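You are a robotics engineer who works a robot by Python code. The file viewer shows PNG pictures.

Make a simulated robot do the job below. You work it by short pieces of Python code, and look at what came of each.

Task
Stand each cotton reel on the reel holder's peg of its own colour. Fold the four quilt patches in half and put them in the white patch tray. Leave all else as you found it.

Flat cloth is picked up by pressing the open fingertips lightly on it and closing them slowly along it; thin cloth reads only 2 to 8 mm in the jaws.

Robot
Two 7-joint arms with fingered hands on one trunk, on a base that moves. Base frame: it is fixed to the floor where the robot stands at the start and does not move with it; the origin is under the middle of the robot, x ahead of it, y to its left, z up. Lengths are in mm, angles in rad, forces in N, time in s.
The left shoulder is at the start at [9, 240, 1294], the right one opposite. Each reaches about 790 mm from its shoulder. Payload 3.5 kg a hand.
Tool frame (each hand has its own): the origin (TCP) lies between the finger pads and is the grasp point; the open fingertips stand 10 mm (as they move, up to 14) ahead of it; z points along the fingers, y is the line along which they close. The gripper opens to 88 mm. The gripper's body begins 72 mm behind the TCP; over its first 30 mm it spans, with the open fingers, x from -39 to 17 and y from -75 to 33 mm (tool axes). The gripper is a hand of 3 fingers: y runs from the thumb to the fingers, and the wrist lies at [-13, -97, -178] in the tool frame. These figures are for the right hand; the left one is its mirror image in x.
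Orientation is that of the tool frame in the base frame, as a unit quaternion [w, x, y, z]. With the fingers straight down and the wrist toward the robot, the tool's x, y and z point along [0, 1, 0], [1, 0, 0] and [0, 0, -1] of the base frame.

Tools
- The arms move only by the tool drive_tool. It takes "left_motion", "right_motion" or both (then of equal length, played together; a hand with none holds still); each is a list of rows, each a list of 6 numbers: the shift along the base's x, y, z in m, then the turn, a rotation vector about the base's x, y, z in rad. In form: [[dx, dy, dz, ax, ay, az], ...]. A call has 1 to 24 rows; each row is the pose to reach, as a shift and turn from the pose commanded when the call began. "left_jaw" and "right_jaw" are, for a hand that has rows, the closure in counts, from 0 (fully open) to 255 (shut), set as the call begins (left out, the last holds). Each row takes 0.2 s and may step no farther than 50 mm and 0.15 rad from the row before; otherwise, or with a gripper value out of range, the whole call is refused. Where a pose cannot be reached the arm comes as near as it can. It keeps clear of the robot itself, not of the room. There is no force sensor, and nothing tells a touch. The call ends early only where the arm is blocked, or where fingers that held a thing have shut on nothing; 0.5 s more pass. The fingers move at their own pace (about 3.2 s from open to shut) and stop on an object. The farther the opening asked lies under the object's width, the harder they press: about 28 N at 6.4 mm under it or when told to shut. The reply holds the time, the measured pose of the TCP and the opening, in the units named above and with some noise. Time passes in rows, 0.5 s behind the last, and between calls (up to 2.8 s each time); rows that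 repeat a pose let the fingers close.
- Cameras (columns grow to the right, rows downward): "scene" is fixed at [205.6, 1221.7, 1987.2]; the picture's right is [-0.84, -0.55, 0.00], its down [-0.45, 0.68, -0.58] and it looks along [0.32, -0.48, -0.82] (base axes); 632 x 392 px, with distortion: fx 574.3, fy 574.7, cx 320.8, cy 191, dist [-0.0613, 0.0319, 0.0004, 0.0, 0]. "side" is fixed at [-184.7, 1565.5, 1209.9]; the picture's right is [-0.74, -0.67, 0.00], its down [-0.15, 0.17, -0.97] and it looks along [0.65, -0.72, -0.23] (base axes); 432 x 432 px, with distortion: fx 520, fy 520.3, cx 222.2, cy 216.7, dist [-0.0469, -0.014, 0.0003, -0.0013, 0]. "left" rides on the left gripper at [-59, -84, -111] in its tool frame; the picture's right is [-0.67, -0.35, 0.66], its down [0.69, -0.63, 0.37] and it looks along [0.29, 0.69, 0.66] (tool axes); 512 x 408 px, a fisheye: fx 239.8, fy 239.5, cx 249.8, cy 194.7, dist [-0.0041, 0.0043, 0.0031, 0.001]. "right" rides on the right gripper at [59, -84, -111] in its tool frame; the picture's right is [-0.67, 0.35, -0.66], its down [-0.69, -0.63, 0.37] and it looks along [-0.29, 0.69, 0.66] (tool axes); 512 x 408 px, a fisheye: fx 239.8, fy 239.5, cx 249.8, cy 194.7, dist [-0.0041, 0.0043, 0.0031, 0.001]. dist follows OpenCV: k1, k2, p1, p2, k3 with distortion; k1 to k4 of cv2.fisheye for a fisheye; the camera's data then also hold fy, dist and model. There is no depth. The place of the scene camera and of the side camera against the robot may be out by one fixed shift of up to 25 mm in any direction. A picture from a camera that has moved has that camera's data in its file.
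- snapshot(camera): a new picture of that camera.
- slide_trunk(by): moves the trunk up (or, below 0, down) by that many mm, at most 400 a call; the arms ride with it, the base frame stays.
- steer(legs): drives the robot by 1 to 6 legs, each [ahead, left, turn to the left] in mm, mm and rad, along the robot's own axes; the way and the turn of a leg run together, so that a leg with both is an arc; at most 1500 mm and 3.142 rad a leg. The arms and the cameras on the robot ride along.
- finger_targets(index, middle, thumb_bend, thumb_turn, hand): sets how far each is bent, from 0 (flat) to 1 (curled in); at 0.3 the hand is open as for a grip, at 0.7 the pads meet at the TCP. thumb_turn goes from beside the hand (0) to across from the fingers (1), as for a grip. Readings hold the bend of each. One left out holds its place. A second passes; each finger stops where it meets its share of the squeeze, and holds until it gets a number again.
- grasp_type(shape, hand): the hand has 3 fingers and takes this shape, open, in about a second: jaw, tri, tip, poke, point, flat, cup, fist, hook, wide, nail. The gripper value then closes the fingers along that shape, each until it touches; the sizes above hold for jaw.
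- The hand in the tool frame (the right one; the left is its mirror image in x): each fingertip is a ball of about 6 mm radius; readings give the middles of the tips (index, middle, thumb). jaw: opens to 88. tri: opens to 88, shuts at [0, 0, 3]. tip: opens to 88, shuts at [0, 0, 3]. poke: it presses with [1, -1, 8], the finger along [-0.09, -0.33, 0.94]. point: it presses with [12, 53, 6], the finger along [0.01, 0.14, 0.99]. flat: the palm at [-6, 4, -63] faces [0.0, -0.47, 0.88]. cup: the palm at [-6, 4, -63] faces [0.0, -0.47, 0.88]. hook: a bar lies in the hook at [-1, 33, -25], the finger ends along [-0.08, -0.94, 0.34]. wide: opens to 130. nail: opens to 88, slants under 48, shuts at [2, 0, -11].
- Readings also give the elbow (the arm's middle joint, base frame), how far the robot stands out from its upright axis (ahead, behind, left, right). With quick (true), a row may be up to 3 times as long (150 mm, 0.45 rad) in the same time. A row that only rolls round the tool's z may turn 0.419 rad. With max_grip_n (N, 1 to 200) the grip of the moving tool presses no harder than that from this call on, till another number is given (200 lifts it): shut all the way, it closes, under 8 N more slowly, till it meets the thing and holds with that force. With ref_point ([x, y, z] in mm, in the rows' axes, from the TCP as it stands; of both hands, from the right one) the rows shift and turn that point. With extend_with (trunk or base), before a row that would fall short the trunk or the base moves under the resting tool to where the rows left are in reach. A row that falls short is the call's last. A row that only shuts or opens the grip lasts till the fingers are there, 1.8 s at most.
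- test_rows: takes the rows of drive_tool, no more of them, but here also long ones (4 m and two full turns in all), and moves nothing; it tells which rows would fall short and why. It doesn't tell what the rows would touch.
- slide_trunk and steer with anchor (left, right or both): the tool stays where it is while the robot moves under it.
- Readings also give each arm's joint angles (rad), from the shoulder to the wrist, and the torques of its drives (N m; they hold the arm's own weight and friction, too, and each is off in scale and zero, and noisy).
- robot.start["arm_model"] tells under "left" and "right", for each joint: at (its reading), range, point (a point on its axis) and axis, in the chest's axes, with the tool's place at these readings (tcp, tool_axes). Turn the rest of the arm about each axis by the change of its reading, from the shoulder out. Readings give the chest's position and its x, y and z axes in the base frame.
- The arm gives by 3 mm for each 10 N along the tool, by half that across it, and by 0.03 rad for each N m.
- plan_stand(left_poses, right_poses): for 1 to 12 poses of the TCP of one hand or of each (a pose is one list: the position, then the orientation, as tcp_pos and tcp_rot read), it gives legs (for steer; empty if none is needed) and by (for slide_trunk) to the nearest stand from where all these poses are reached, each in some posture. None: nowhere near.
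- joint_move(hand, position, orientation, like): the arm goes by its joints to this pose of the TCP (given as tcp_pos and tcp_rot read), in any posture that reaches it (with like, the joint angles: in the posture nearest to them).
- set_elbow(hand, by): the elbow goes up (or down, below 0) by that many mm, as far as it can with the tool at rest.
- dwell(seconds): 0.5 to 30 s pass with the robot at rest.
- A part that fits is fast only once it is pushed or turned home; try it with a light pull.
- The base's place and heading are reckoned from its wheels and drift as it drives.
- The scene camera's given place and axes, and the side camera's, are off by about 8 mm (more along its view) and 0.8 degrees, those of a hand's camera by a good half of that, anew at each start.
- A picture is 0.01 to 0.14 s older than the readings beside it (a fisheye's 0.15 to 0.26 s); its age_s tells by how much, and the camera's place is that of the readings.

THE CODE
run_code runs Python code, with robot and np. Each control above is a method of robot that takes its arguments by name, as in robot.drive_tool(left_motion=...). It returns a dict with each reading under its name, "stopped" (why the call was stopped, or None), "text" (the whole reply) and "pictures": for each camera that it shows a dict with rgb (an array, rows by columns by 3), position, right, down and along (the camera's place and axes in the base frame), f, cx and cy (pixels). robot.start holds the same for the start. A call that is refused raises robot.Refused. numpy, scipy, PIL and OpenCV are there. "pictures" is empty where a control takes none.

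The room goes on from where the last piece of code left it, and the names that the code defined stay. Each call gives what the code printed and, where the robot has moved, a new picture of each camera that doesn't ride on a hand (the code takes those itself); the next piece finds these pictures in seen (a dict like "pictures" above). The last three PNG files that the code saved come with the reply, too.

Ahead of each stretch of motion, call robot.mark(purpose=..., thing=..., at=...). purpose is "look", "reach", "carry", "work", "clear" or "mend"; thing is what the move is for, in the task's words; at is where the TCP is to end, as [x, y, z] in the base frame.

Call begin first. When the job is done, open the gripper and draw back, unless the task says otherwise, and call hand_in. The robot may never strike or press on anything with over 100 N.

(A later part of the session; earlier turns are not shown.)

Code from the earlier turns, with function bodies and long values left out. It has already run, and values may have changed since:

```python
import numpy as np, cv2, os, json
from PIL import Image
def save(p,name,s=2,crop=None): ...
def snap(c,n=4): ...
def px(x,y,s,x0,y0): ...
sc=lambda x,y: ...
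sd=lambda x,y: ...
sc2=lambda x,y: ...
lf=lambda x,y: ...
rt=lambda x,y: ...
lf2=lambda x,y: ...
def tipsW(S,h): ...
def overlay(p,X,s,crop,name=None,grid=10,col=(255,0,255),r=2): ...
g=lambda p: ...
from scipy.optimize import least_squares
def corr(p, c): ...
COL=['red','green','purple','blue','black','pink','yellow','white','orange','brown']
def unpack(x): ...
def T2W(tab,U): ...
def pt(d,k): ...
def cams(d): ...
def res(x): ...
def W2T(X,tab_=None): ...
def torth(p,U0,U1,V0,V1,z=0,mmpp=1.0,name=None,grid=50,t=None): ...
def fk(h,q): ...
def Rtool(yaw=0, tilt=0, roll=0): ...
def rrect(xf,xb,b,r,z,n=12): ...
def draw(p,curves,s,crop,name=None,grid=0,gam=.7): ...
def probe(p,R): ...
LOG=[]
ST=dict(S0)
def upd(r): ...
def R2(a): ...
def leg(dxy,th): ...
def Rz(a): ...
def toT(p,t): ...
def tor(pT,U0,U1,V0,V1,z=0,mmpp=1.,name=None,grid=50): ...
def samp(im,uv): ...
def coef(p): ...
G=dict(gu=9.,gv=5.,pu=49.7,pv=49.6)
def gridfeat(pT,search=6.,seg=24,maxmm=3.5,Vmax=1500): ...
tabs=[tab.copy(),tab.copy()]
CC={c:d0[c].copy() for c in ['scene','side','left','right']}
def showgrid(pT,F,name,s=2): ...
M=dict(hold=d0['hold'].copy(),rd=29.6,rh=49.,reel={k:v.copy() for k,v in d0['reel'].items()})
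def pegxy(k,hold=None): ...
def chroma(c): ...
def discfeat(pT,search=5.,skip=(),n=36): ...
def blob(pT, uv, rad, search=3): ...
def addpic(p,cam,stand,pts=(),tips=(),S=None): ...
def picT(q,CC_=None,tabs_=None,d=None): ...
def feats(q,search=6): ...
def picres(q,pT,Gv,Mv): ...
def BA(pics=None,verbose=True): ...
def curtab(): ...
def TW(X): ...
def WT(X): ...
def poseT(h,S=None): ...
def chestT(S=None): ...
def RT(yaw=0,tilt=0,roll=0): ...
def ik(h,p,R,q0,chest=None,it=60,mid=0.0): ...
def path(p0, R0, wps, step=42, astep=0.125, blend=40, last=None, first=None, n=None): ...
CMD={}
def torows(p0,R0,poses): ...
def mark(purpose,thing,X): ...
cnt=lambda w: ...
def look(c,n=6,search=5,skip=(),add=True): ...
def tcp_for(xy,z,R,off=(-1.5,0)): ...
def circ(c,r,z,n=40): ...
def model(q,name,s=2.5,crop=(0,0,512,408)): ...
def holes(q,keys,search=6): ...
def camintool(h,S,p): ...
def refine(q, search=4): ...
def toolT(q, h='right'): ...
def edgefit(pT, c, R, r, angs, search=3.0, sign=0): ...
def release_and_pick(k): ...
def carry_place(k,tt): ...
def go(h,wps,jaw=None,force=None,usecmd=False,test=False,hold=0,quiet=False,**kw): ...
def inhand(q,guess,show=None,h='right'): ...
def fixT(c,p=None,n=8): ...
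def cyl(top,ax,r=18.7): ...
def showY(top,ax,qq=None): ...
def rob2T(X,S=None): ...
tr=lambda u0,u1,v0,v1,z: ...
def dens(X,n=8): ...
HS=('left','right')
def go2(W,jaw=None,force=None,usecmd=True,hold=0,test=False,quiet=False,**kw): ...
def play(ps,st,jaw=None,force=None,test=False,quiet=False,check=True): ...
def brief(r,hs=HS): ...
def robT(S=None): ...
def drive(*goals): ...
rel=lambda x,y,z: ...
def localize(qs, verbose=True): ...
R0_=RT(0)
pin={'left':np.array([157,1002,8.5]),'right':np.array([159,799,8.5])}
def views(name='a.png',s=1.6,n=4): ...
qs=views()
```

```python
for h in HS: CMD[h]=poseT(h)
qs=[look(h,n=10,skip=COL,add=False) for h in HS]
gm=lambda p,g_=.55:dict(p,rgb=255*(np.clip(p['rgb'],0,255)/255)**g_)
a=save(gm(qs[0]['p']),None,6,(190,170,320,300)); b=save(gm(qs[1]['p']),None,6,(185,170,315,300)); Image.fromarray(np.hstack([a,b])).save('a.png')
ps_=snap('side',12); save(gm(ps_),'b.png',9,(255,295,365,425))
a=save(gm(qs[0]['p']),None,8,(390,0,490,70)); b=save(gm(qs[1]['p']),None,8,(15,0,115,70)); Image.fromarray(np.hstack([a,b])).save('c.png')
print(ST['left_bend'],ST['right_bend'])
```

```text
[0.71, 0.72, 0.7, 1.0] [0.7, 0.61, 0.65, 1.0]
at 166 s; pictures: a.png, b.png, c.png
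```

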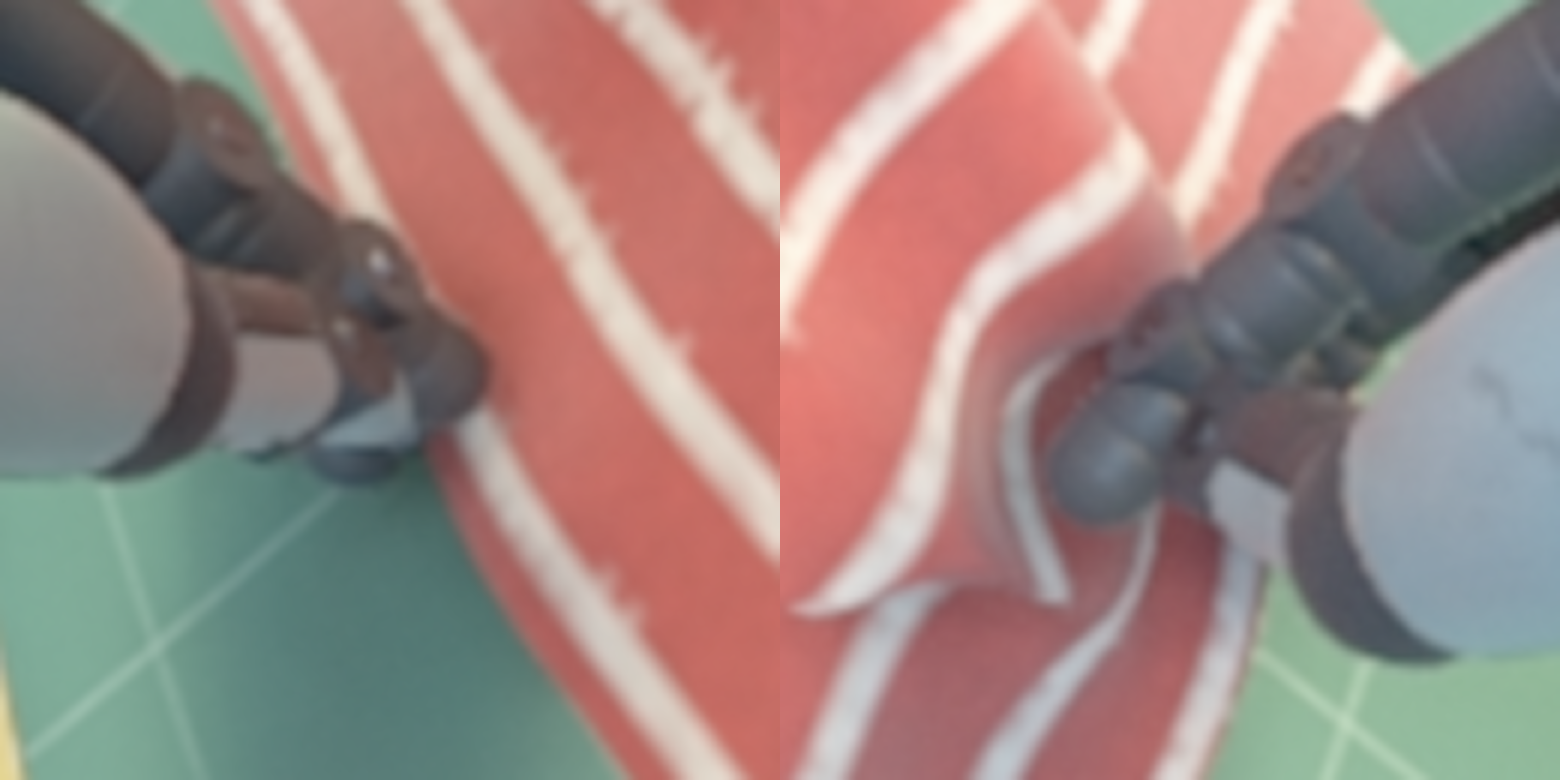

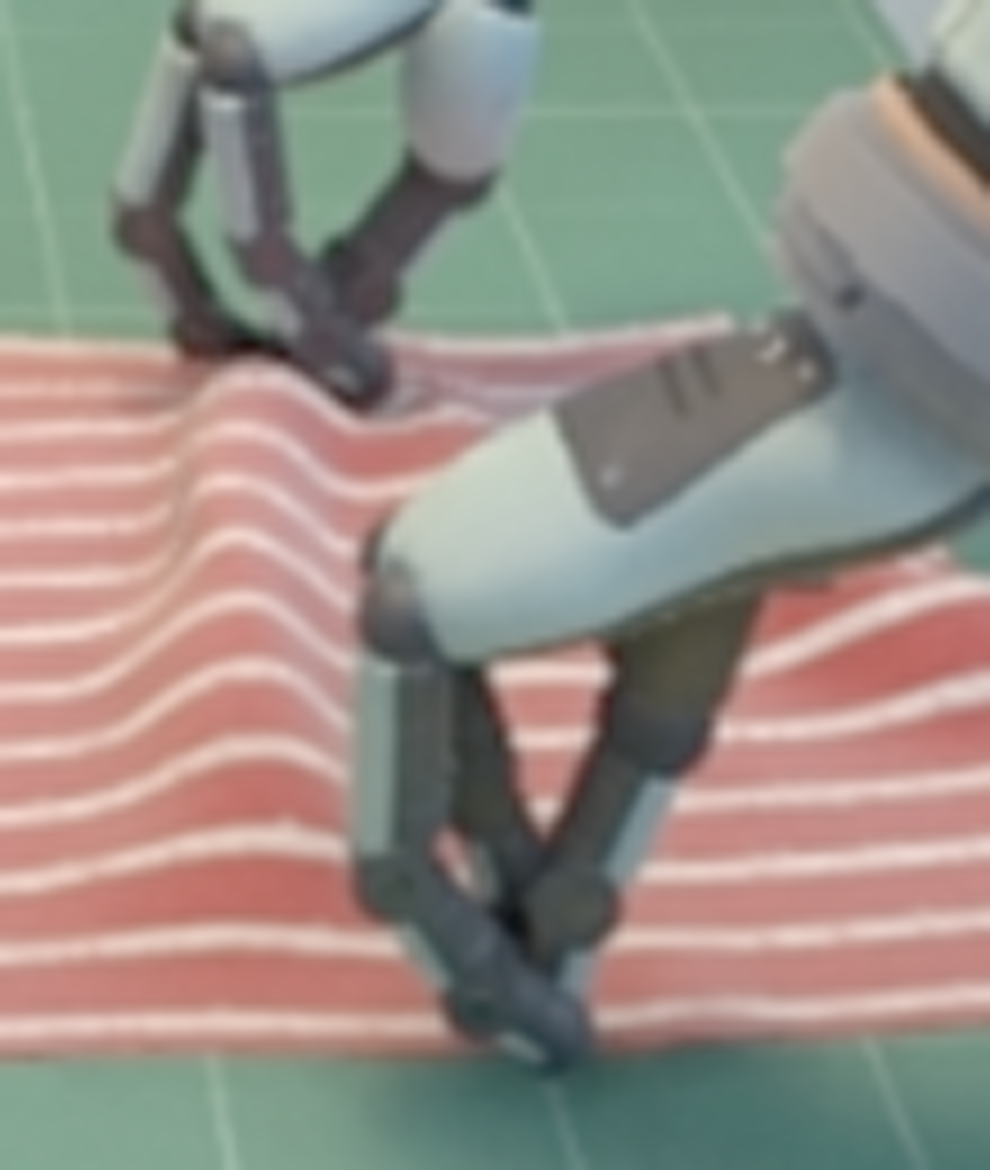

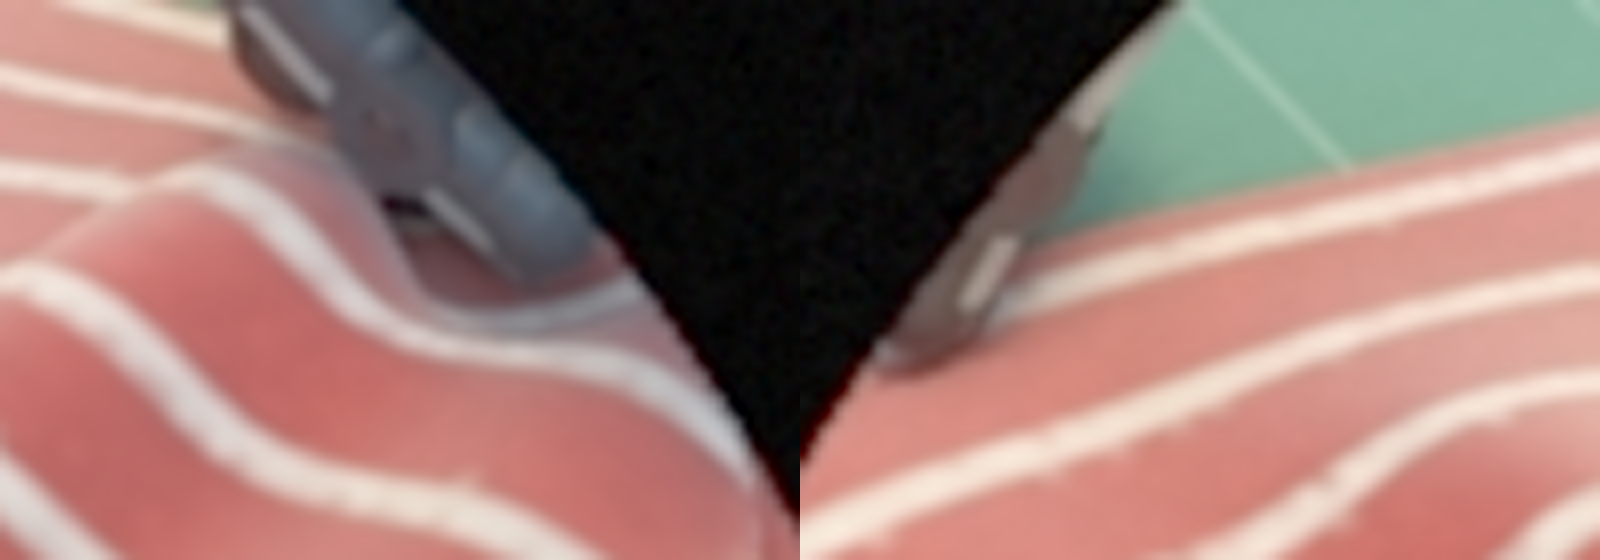

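```python
r=upd(robot.dwell(seconds=0.5)); brief(r)
for h in HS: print(ST[h+'_fingertips'],ST[h+'_bend'],ST[h+'_joint torques'])
qs=views('a.png',n=6)
for q in qs: refine(q)
Fs={c:fixT(c) for c in ['side']}
Image.fromarray(np.hstack([tor(p,-10,340,730,1080,1.5,.65) for p in [picT(qs[0]),picT(qs[1]),Fs['side']]])).save('b.png')
save(gm(qs[1]['p']),'c.png',6,(185,170,315,300));
```

```text
t=168.9 stopped=None
 left [ 157.7 1000.7    9.5] err [-0.2  0.1  0.1] 0.000 w=0.0 elbow [-164. 1192.  224.] q=[0.87, 0.41, -0.82, 1.21, 0.7, -1.26, 1.24]
 right [160.1 797.4  10.3] err [-0.1 -0.1  0.5] 0.000 w=4.4 elbow [-167.  612.  216.] q=[0.87, 0.32, -0.74, 1.17, 0.64, -1.28, 1.2]
[[-5.1, -1.1, 2.9], [7.0, 0.7, 3.1], [1.3, 1.6, 2.3]] [0.71, 0.72, 0.7, 1.0] [13.89, 3.21, 4.11, 3.37, -0.23, 0.1, 0.04]
[[3.8, -4.7, -0.4], [-10.3, 14.7, 3.2], [-2.7, 8.9, -2.3]] [0.74, 0.62, 0.76, 1.0] [11.26, 2.92, 3.36, 2.72, -0.1, -0.29, -0.03]
at 171 s; pictures: scene, side, a.png, b.png, c.png
```

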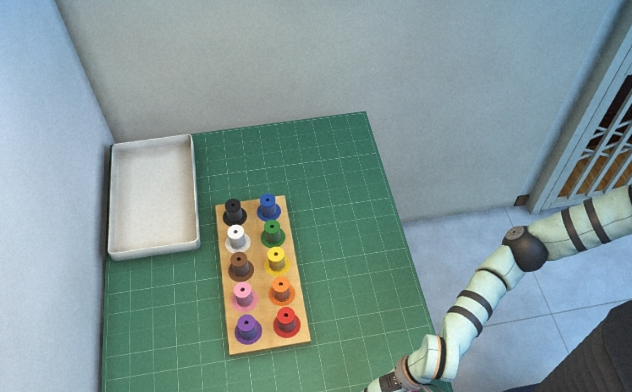

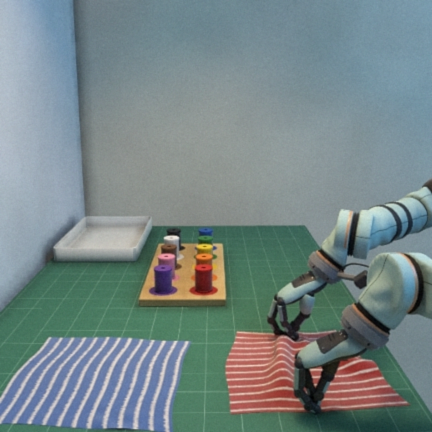

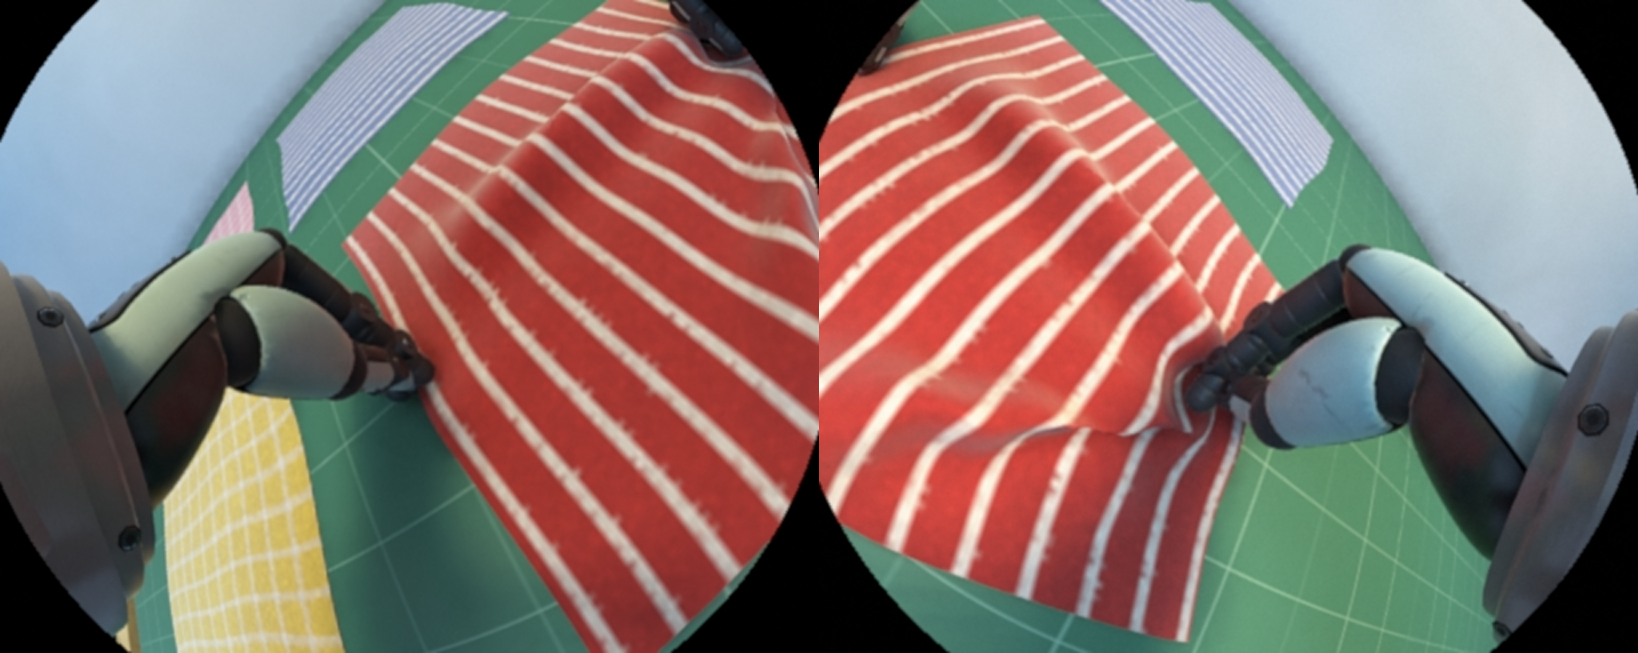

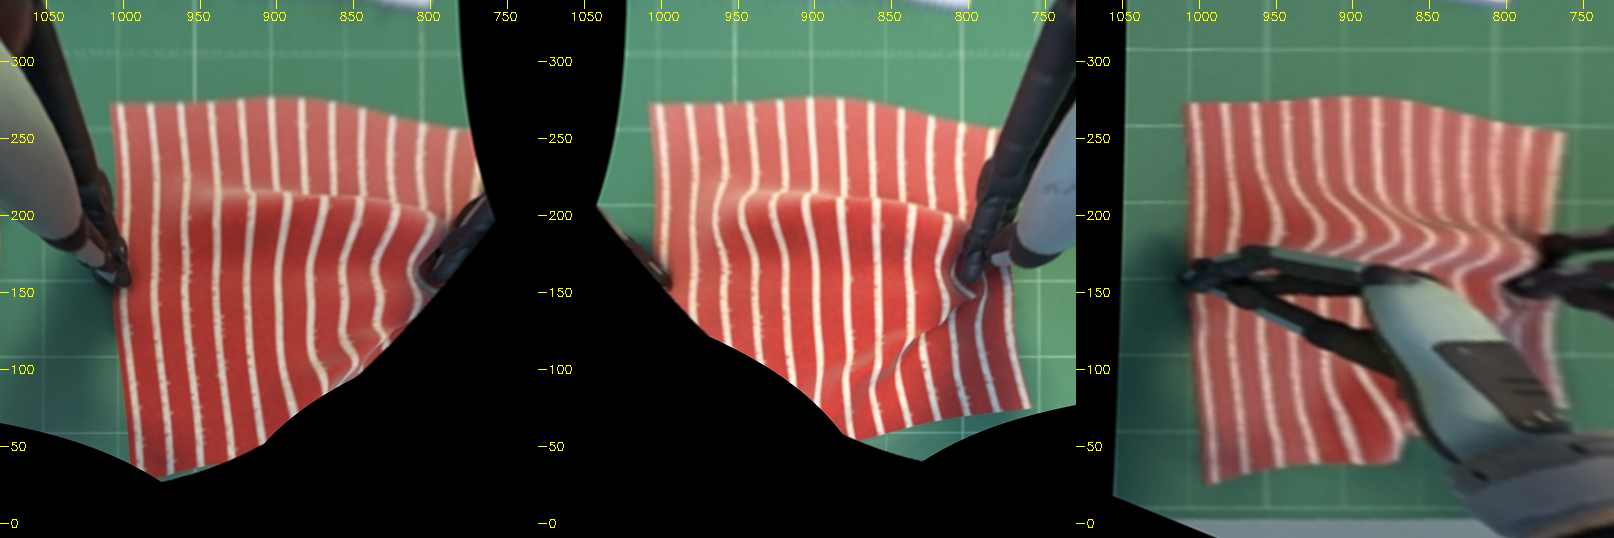

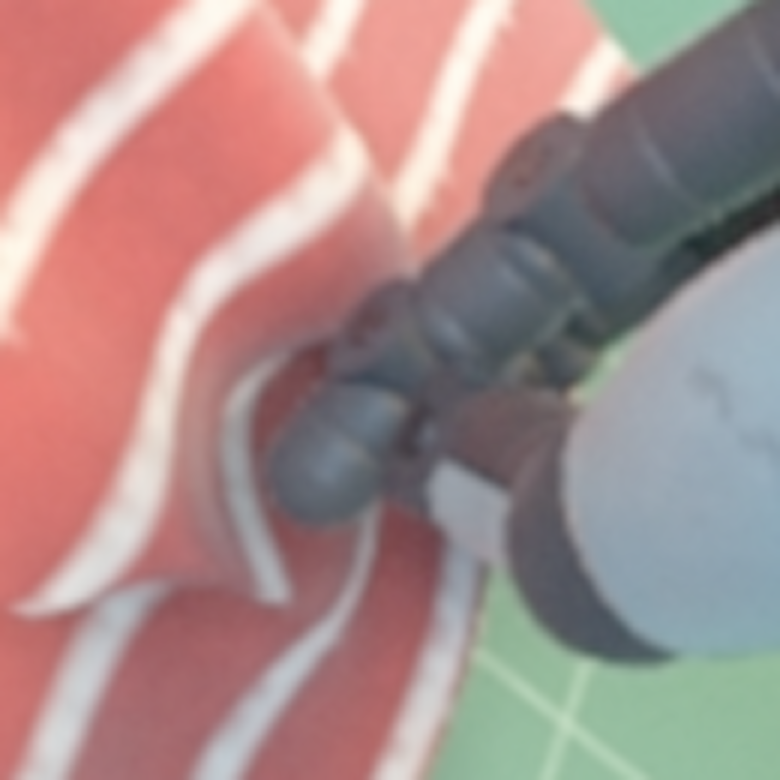

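```python
def play(ps,st,jaw=None,force=None,test=False,quiet=False,check=True):
    a={h+'_motion':torows(*st[h],ps[h]) for h in HS}; assert len(ps['left'])<=24,len(ps['left'])
    if check:
        t=robot.test_rows(**a)['text']
        if test: print(len(ps['left']),t); return ps
        assert 'fall short' not in t,t
    if jaw is not None:
        for h in HS:
            j=jaw.get(h) if isinstance(jaw,dict) else jaw
            if j is not None: a[h+'_jaw']=int(j)
    if force is not None: a['max_grip_n']=force
    r=upd(robot.drive_tool(**a))
    for h in HS: CMD[h]=ps[h][-1] if not r['stopped'] else poseT(h)
    if not quiet or r['stopped']: brief(r,HS)
    return r
mark('mend','red quilt patch',[149,978,25])
pl=CMD['left'][0]; pr=CMD['right'][0]
go2({'left':[(pl+[0,0,18],R0_),(np.array([149,978,28]),R0_)],'right':[(pr+[0,0,22],R0_)]},jaw={'left':0},step=5,first=4,last=4,blend=8)
for h in HS: print(ST[h+'_fingertips'],ST[h+'_bend'])
qs=views('a.png'); save(gm(snap('side',6),.7),'b.png',5,(210,270,420,432)); save(gm(qs[1]['p']),'c.png',5,(165,150,335,320));
```

```text
t=173.2 stopped=None
 left [149.1 977.6  28.1] err [ 0.1 -0.4  0.1] 0.004 w=80.9 elbow [-163. 1185.  223.] q=[0.88, 0.38, -0.8, 1.28, 0.7, -1.37, 1.3]
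 right [160.3 797.   30.6] err [ 0.  -0.6 -1.2] 0.004 w=4.1 elbow [-165.  608.  219.] q=[0.87, 0.34, -0.72, 1.23, 0.67, -1.36, 1.21]
[[-5.1, 49.5, 2.4], [9.3, 50.3, 2.3], [0.4, -49.9, 1.1]] [0.31, 0.3, 0.34, 0.98]
[[3.8, -4.7, -0.4], [-10.3, 14.7, 3.2], [-2.7, 8.9, -2.3]] [0.74, 0.62, 0.76, 1.0]
at 175 s; pictures: scene, side, a.png, b.png, c.png
```

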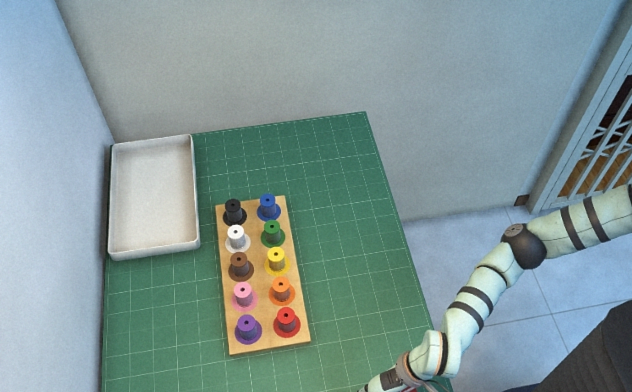

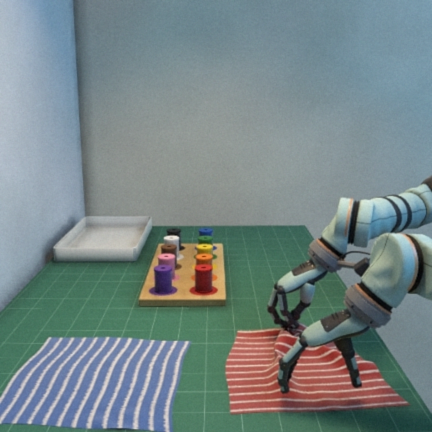

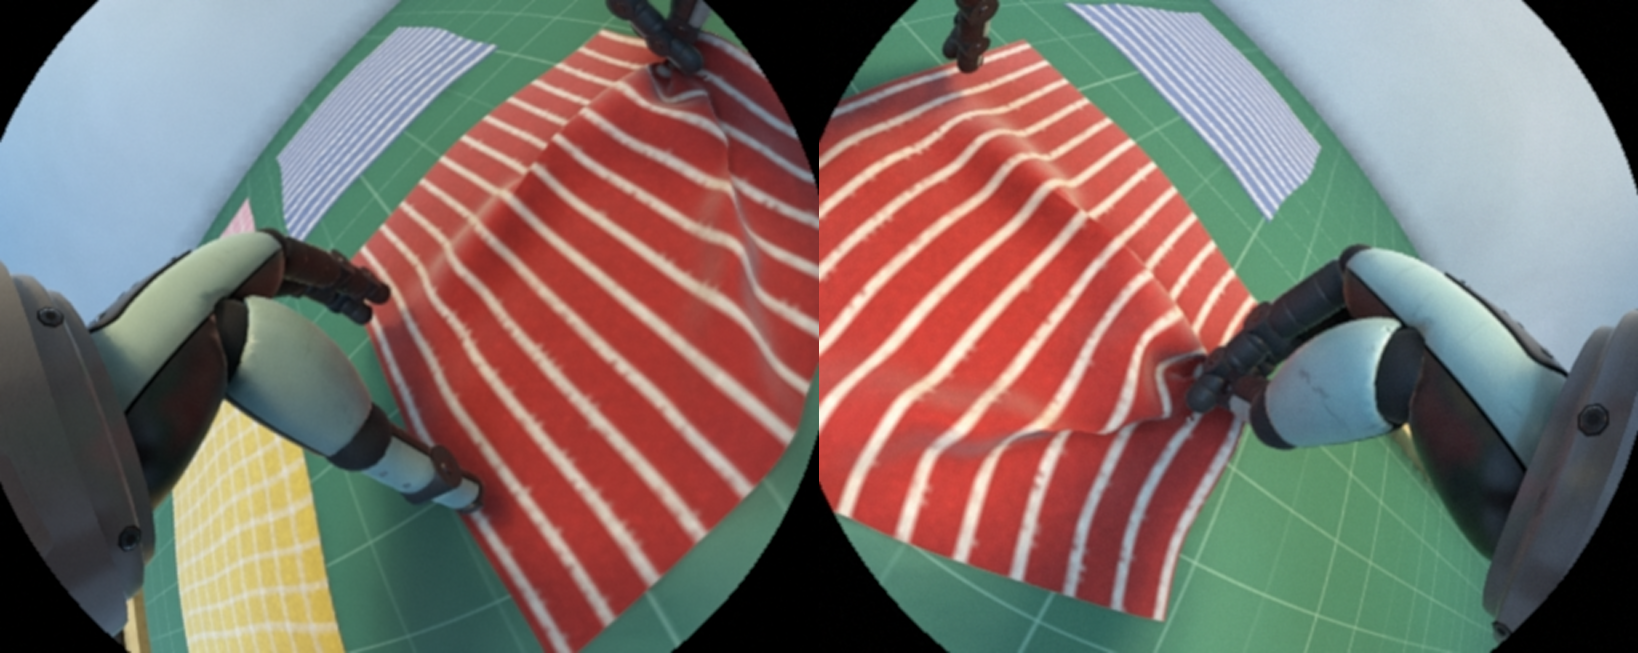

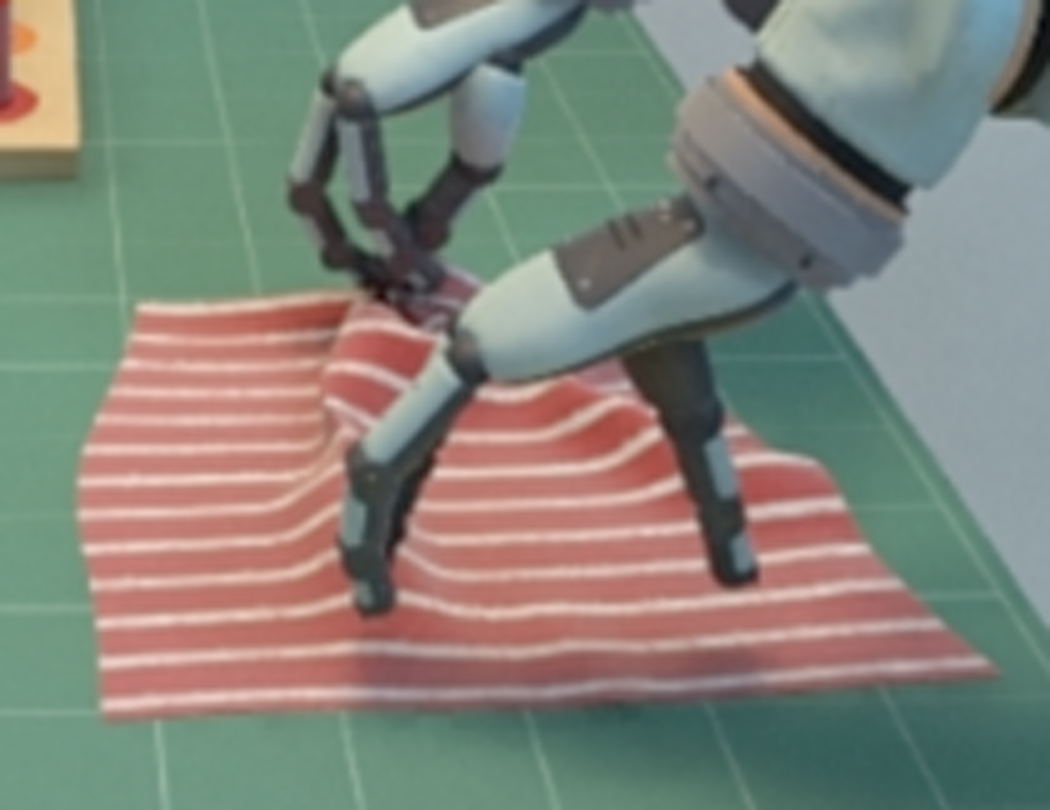

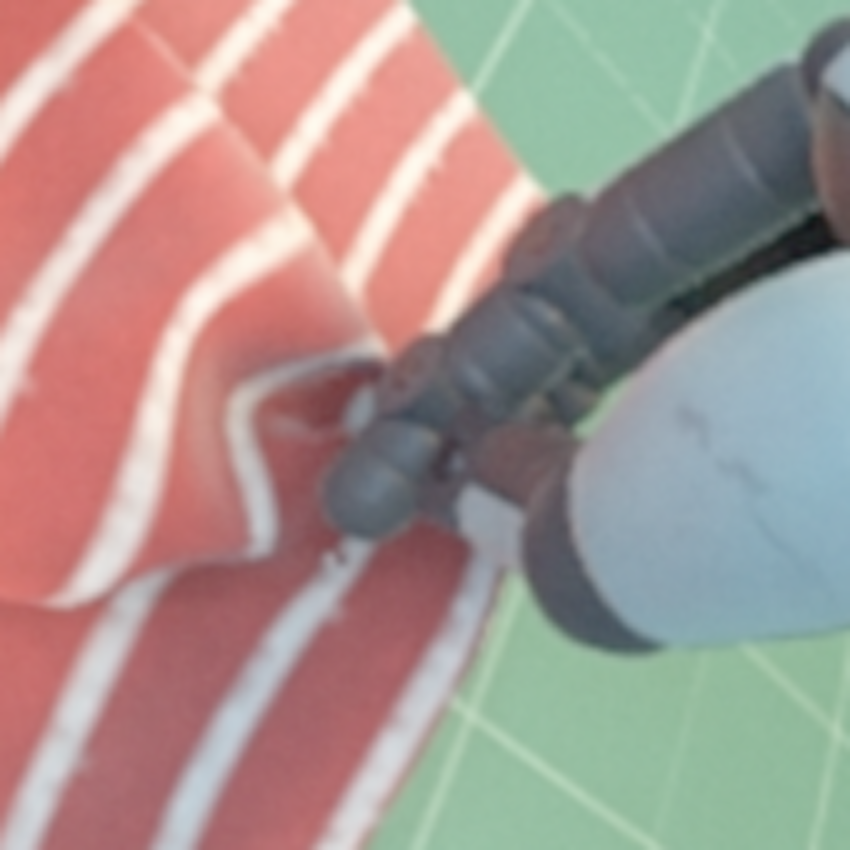

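```python
mark('mend','red quilt patch',[149,976,7])
go('left',[(np.array([149,976,7.]),R0_)],usecmd=True,step=10,first=8,last=3); print(ST['left_fingertips'],ST['left_joint torques'])
for i in range(3):
    r=go('left',[],jaw=255,force=7,hold=1,usecmd=True); print(ST['left_fingertips'],ST['left_bend'],ST['left_joint torques'])
    if i==0: save(gm(snap('left',3),.7),'c.png',3,(130,100,400,350))
    if r['stopped'] or ST['left_gripper_width']<14: break
qs=views('a.png'); save(gm(snap('side',6),.7),'b.png',5,(210,270,420,432));
```

```text
t=176.3 stopped=None
 left [148.6 975.4   8.9] err [-0.4 -0.6  1.9] 0.006 w=80.6 elbow [-166. 1178.  218.] q=[0.87, 0.36, -0.83, 1.22, 0.65, -1.3, 1.29]
[[-5.1, 49.5, 2.4], [9.3, 50.3, 2.3], [0.4, -49.9, 1.1]] [10.86, 2.11, 2.56, 2.0, 0.14, 0.03, 0.06]
t=180.2 stopped=None
 left [149.7 975.    9.7] err [ 0.7 -1.   2.7] 0.006 w=28.6 elbow [-164. 1178.  219.] q=[0.87, 0.36, -0.82, 1.22, 0.66, -1.3, 1.28]
[[-5.0, 19.8, 2.8], [9.1, 13.7, 3.4], [0.3, -21.5, 2.1]] [0.57, 0.63, 0.56, 1.0] [9.63, 2.81, 2.44, 2.06, 0.16, -0.17, -0.01]
t=181.2 stopped=None
 left [149.5 975.3   9.2] err [ 0.5 -0.7  2.2] 0.004 w=13.3 elbow [-165. 1177.  219.] q=[0.87, 0.36, -0.82, 1.22, 0.66, -1.3, 1.28]
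[[-4.4, 9.1, 3.0], [8.6, 4.8, 2.3], [-0.9, -10.4, 0.5]] [0.68, 0.71, 0.62, 1.0] [10.04, 2.25, 2.28, 2.7, 0.51, -0.19, -0.03]
at 181 s; pictures: scene, side, c.png, a.png, b.png
```

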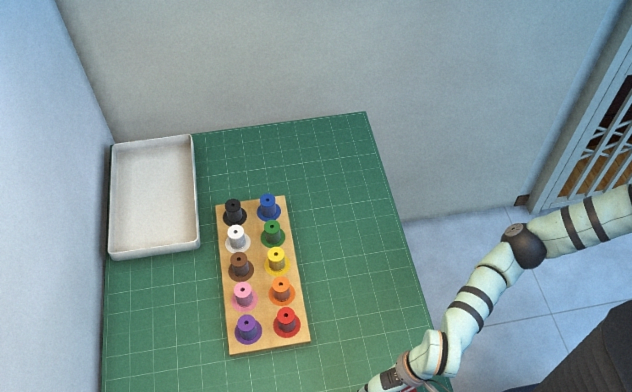

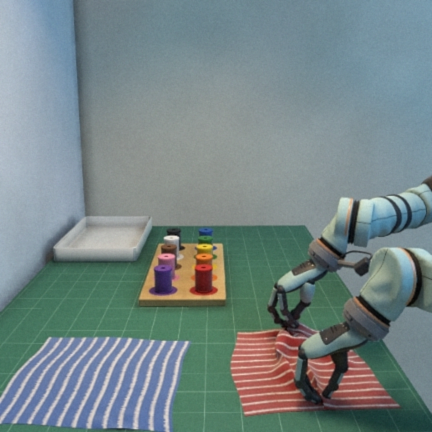

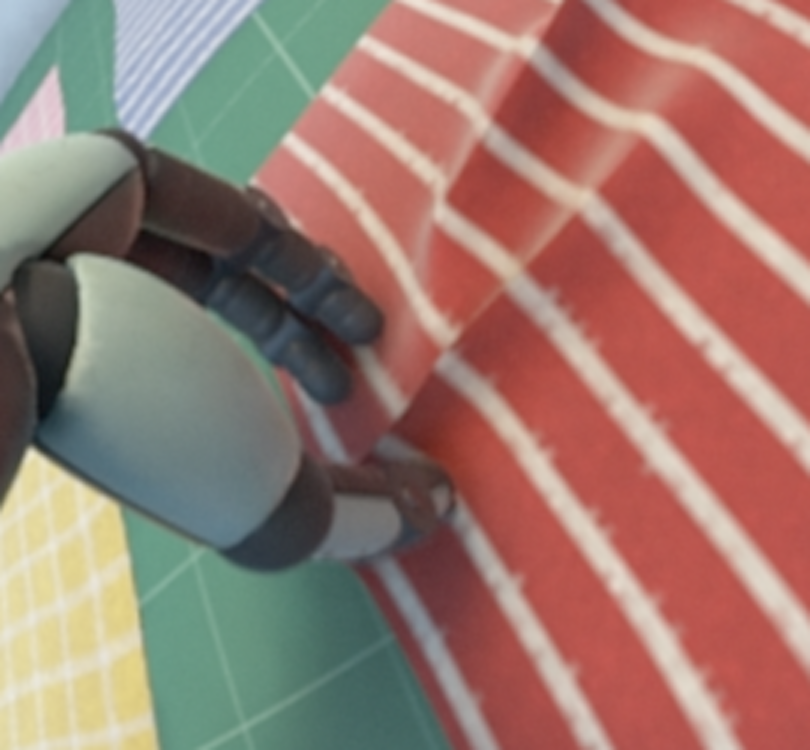

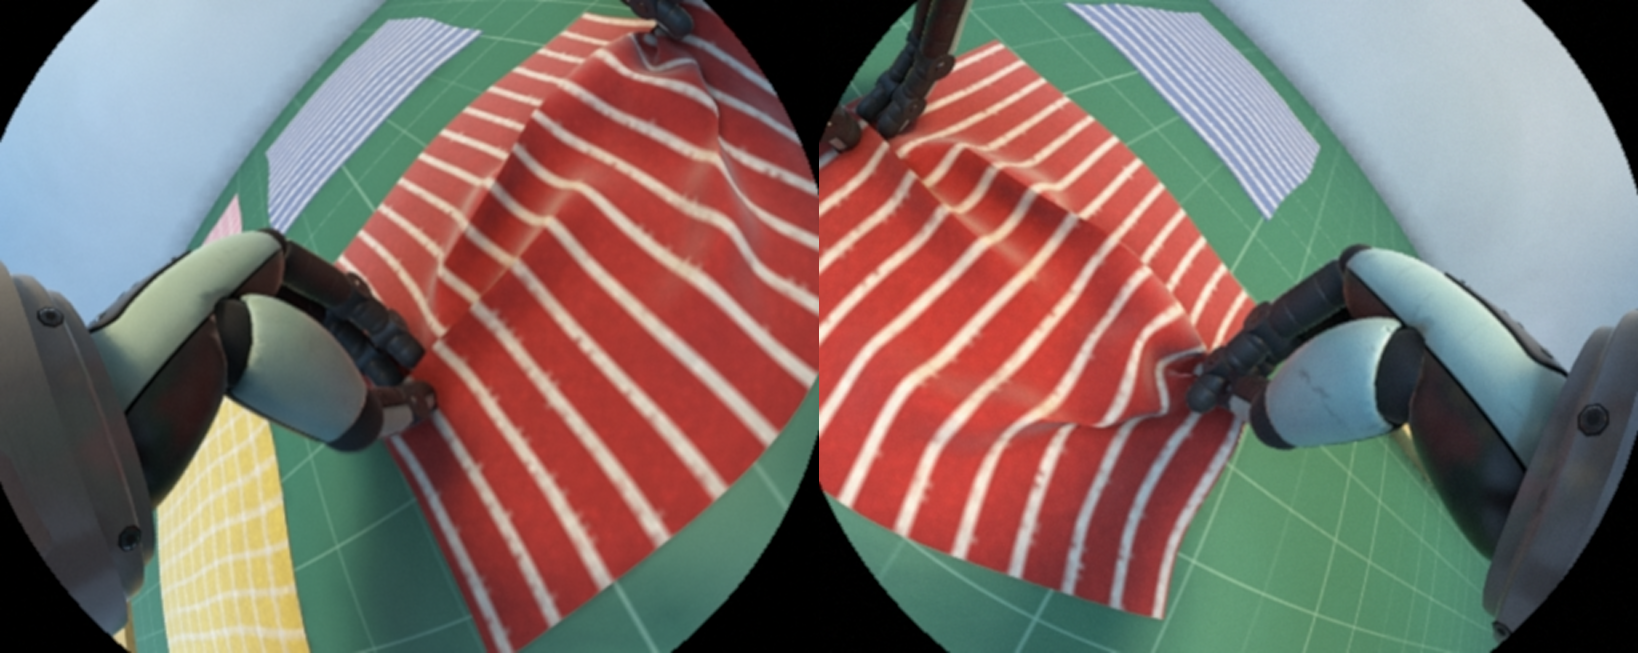

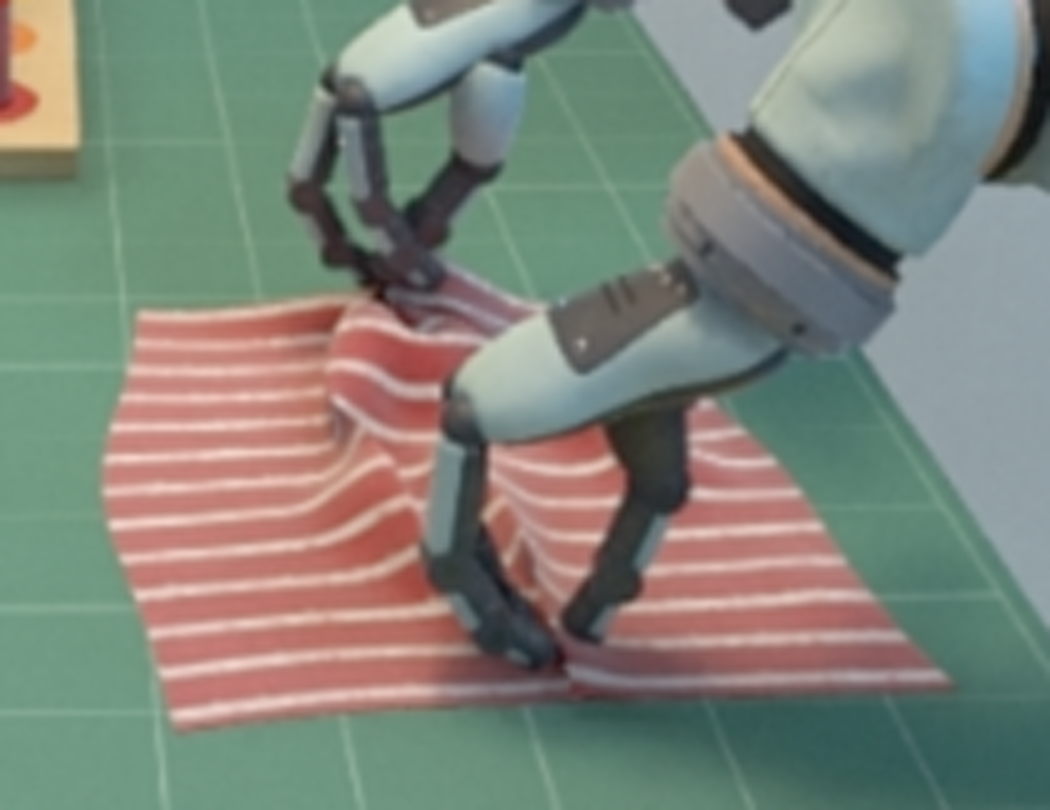

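```python
r=go('left',[],hold=2,usecmd=True); print(ST['left_fingertips'],ST['left_bend'],ST['left_joint torques'])
a=save(gm(snap('left',8)),None,7,(205,180,315,300)); b=save(gm(snap('side',10)),None,12,(295,360,355,430)); Image.fromarray(np.hstack([a,b])).save('a.png')
save(gm(snap('right',8)),'b.png',8,(0,20,110,130));
```

```text
t=182.3 stopped=None
 left [149.2 975.3   9.7] err [ 0.2 -0.7  2.7] 0.005 w=5.8 elbow [-165. 1177.  219.] q=[0.87, 0.36, -0.82, 1.22, 0.66, -1.3, 1.28]
[[-4.9, 5.2, 2.9], [9.0, 3.6, 2.8], [-0.3, -9.6, 1.3]] [0.71, 0.71, 0.64, 1.0] [10.36, 2.19, 2.24, 2.07, 0.36, -0.19, -0.01]
at 182 s; pictures: scene, side, a.png, b.png
```

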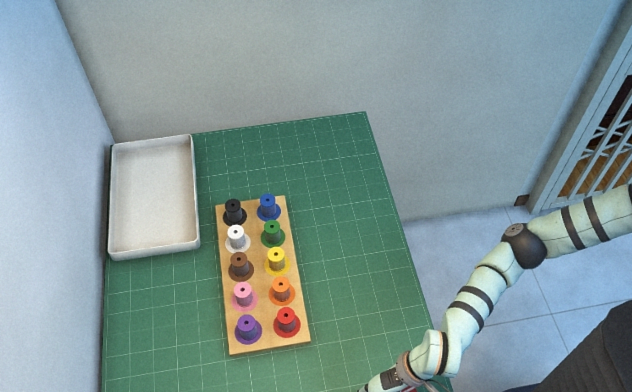

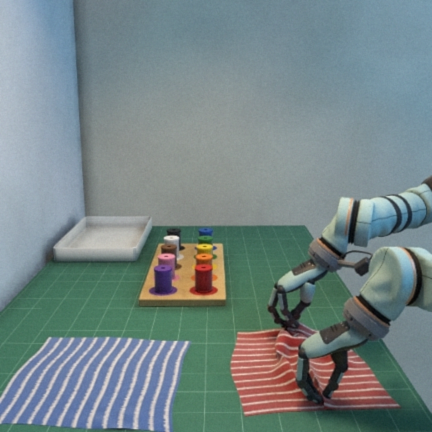

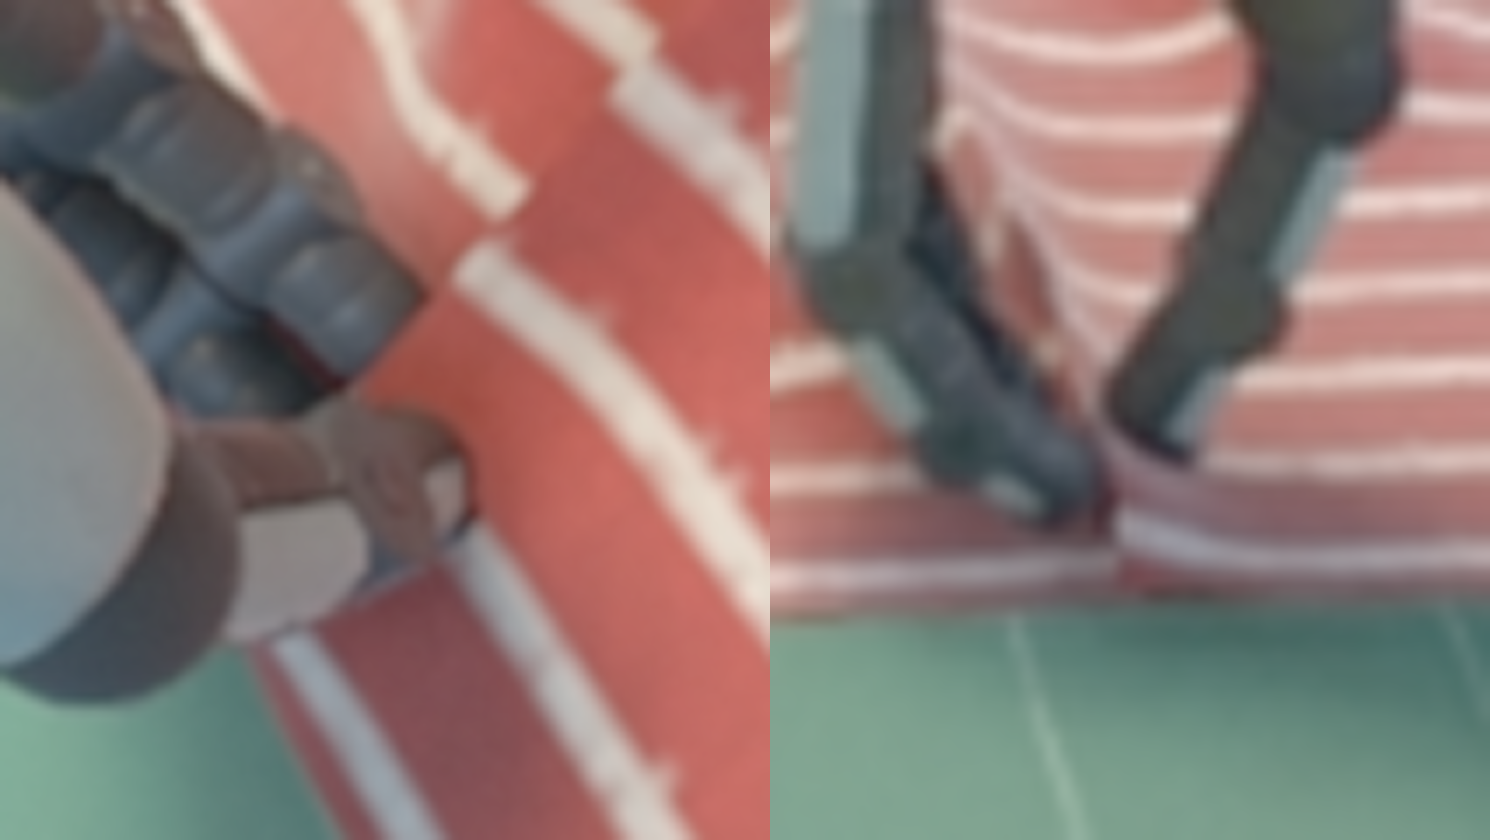

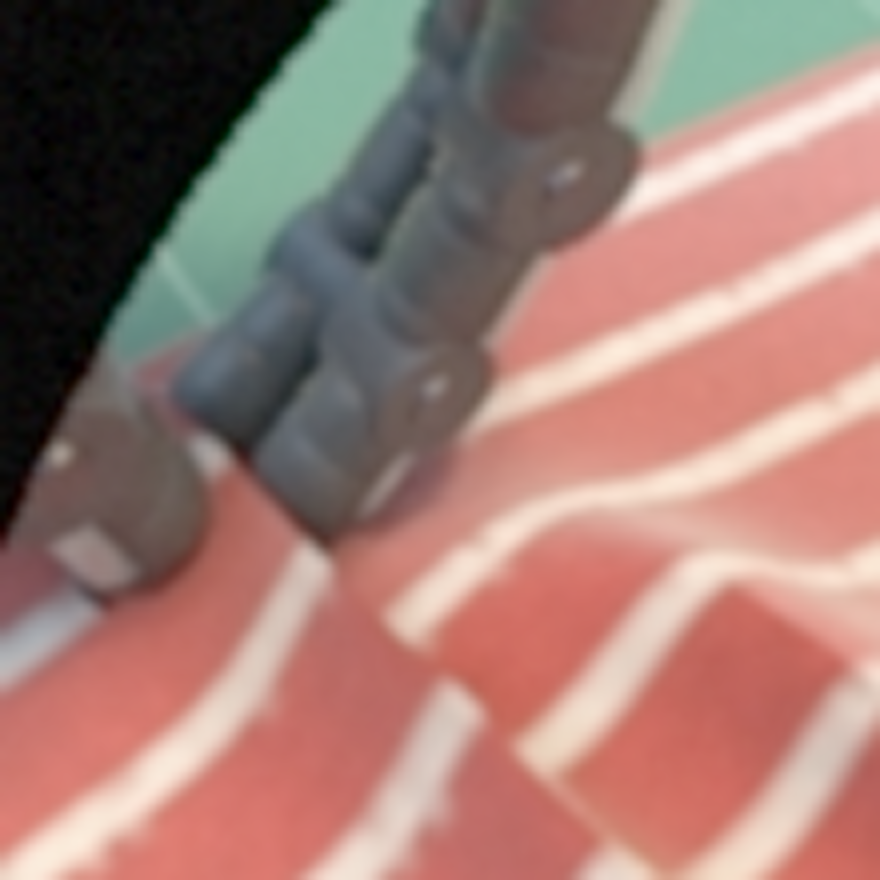

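```python
mark('work','red quilt patch',[160,790,150])
go2({'left':[(np.array([150,977,30.]),R0_),(np.array([160,986,150.]),R0_)],'right':[(np.array([160,797,45.]),R0_),(np.array([160,790,150.]),R0_)]},first=3,step=18,last=8)
for h in HS: print(ST[h+'_fingertips'])
qs=views('a.png'); save(gm(snap('side',6),.7),'b.png',4,(210,170,432,432));
```

```text
t=185.2 stopped=None
 left [159.8 985.9 149.9] err [-0.2 -0.1 -0.1] 0.004 w=0.0 elbow [-138. 1196.  261.] q=[1.0, 0.44, -0.65, 1.46, 0.96, -1.73, 1.35]
 right [159.8 789.1 149.4] err [-0.2 -0.9 -0.6] 0.004 w=4.1 elbow [-146.  594.  248.] q=[0.96, 0.4, -0.57, 1.46, 0.92, -1.76, 1.29]
[[-4.8, 2.6, 3.6], [8.7, -1.4, 3.5], [-1.5, -11.0, 2.4]]
[[3.8, -4.7, -0.4], [-10.3, 14.7, 3.2], [-2.7, 8.9, -2.3]]
at 186 s; pictures: scene, side, a.png, b.png
```

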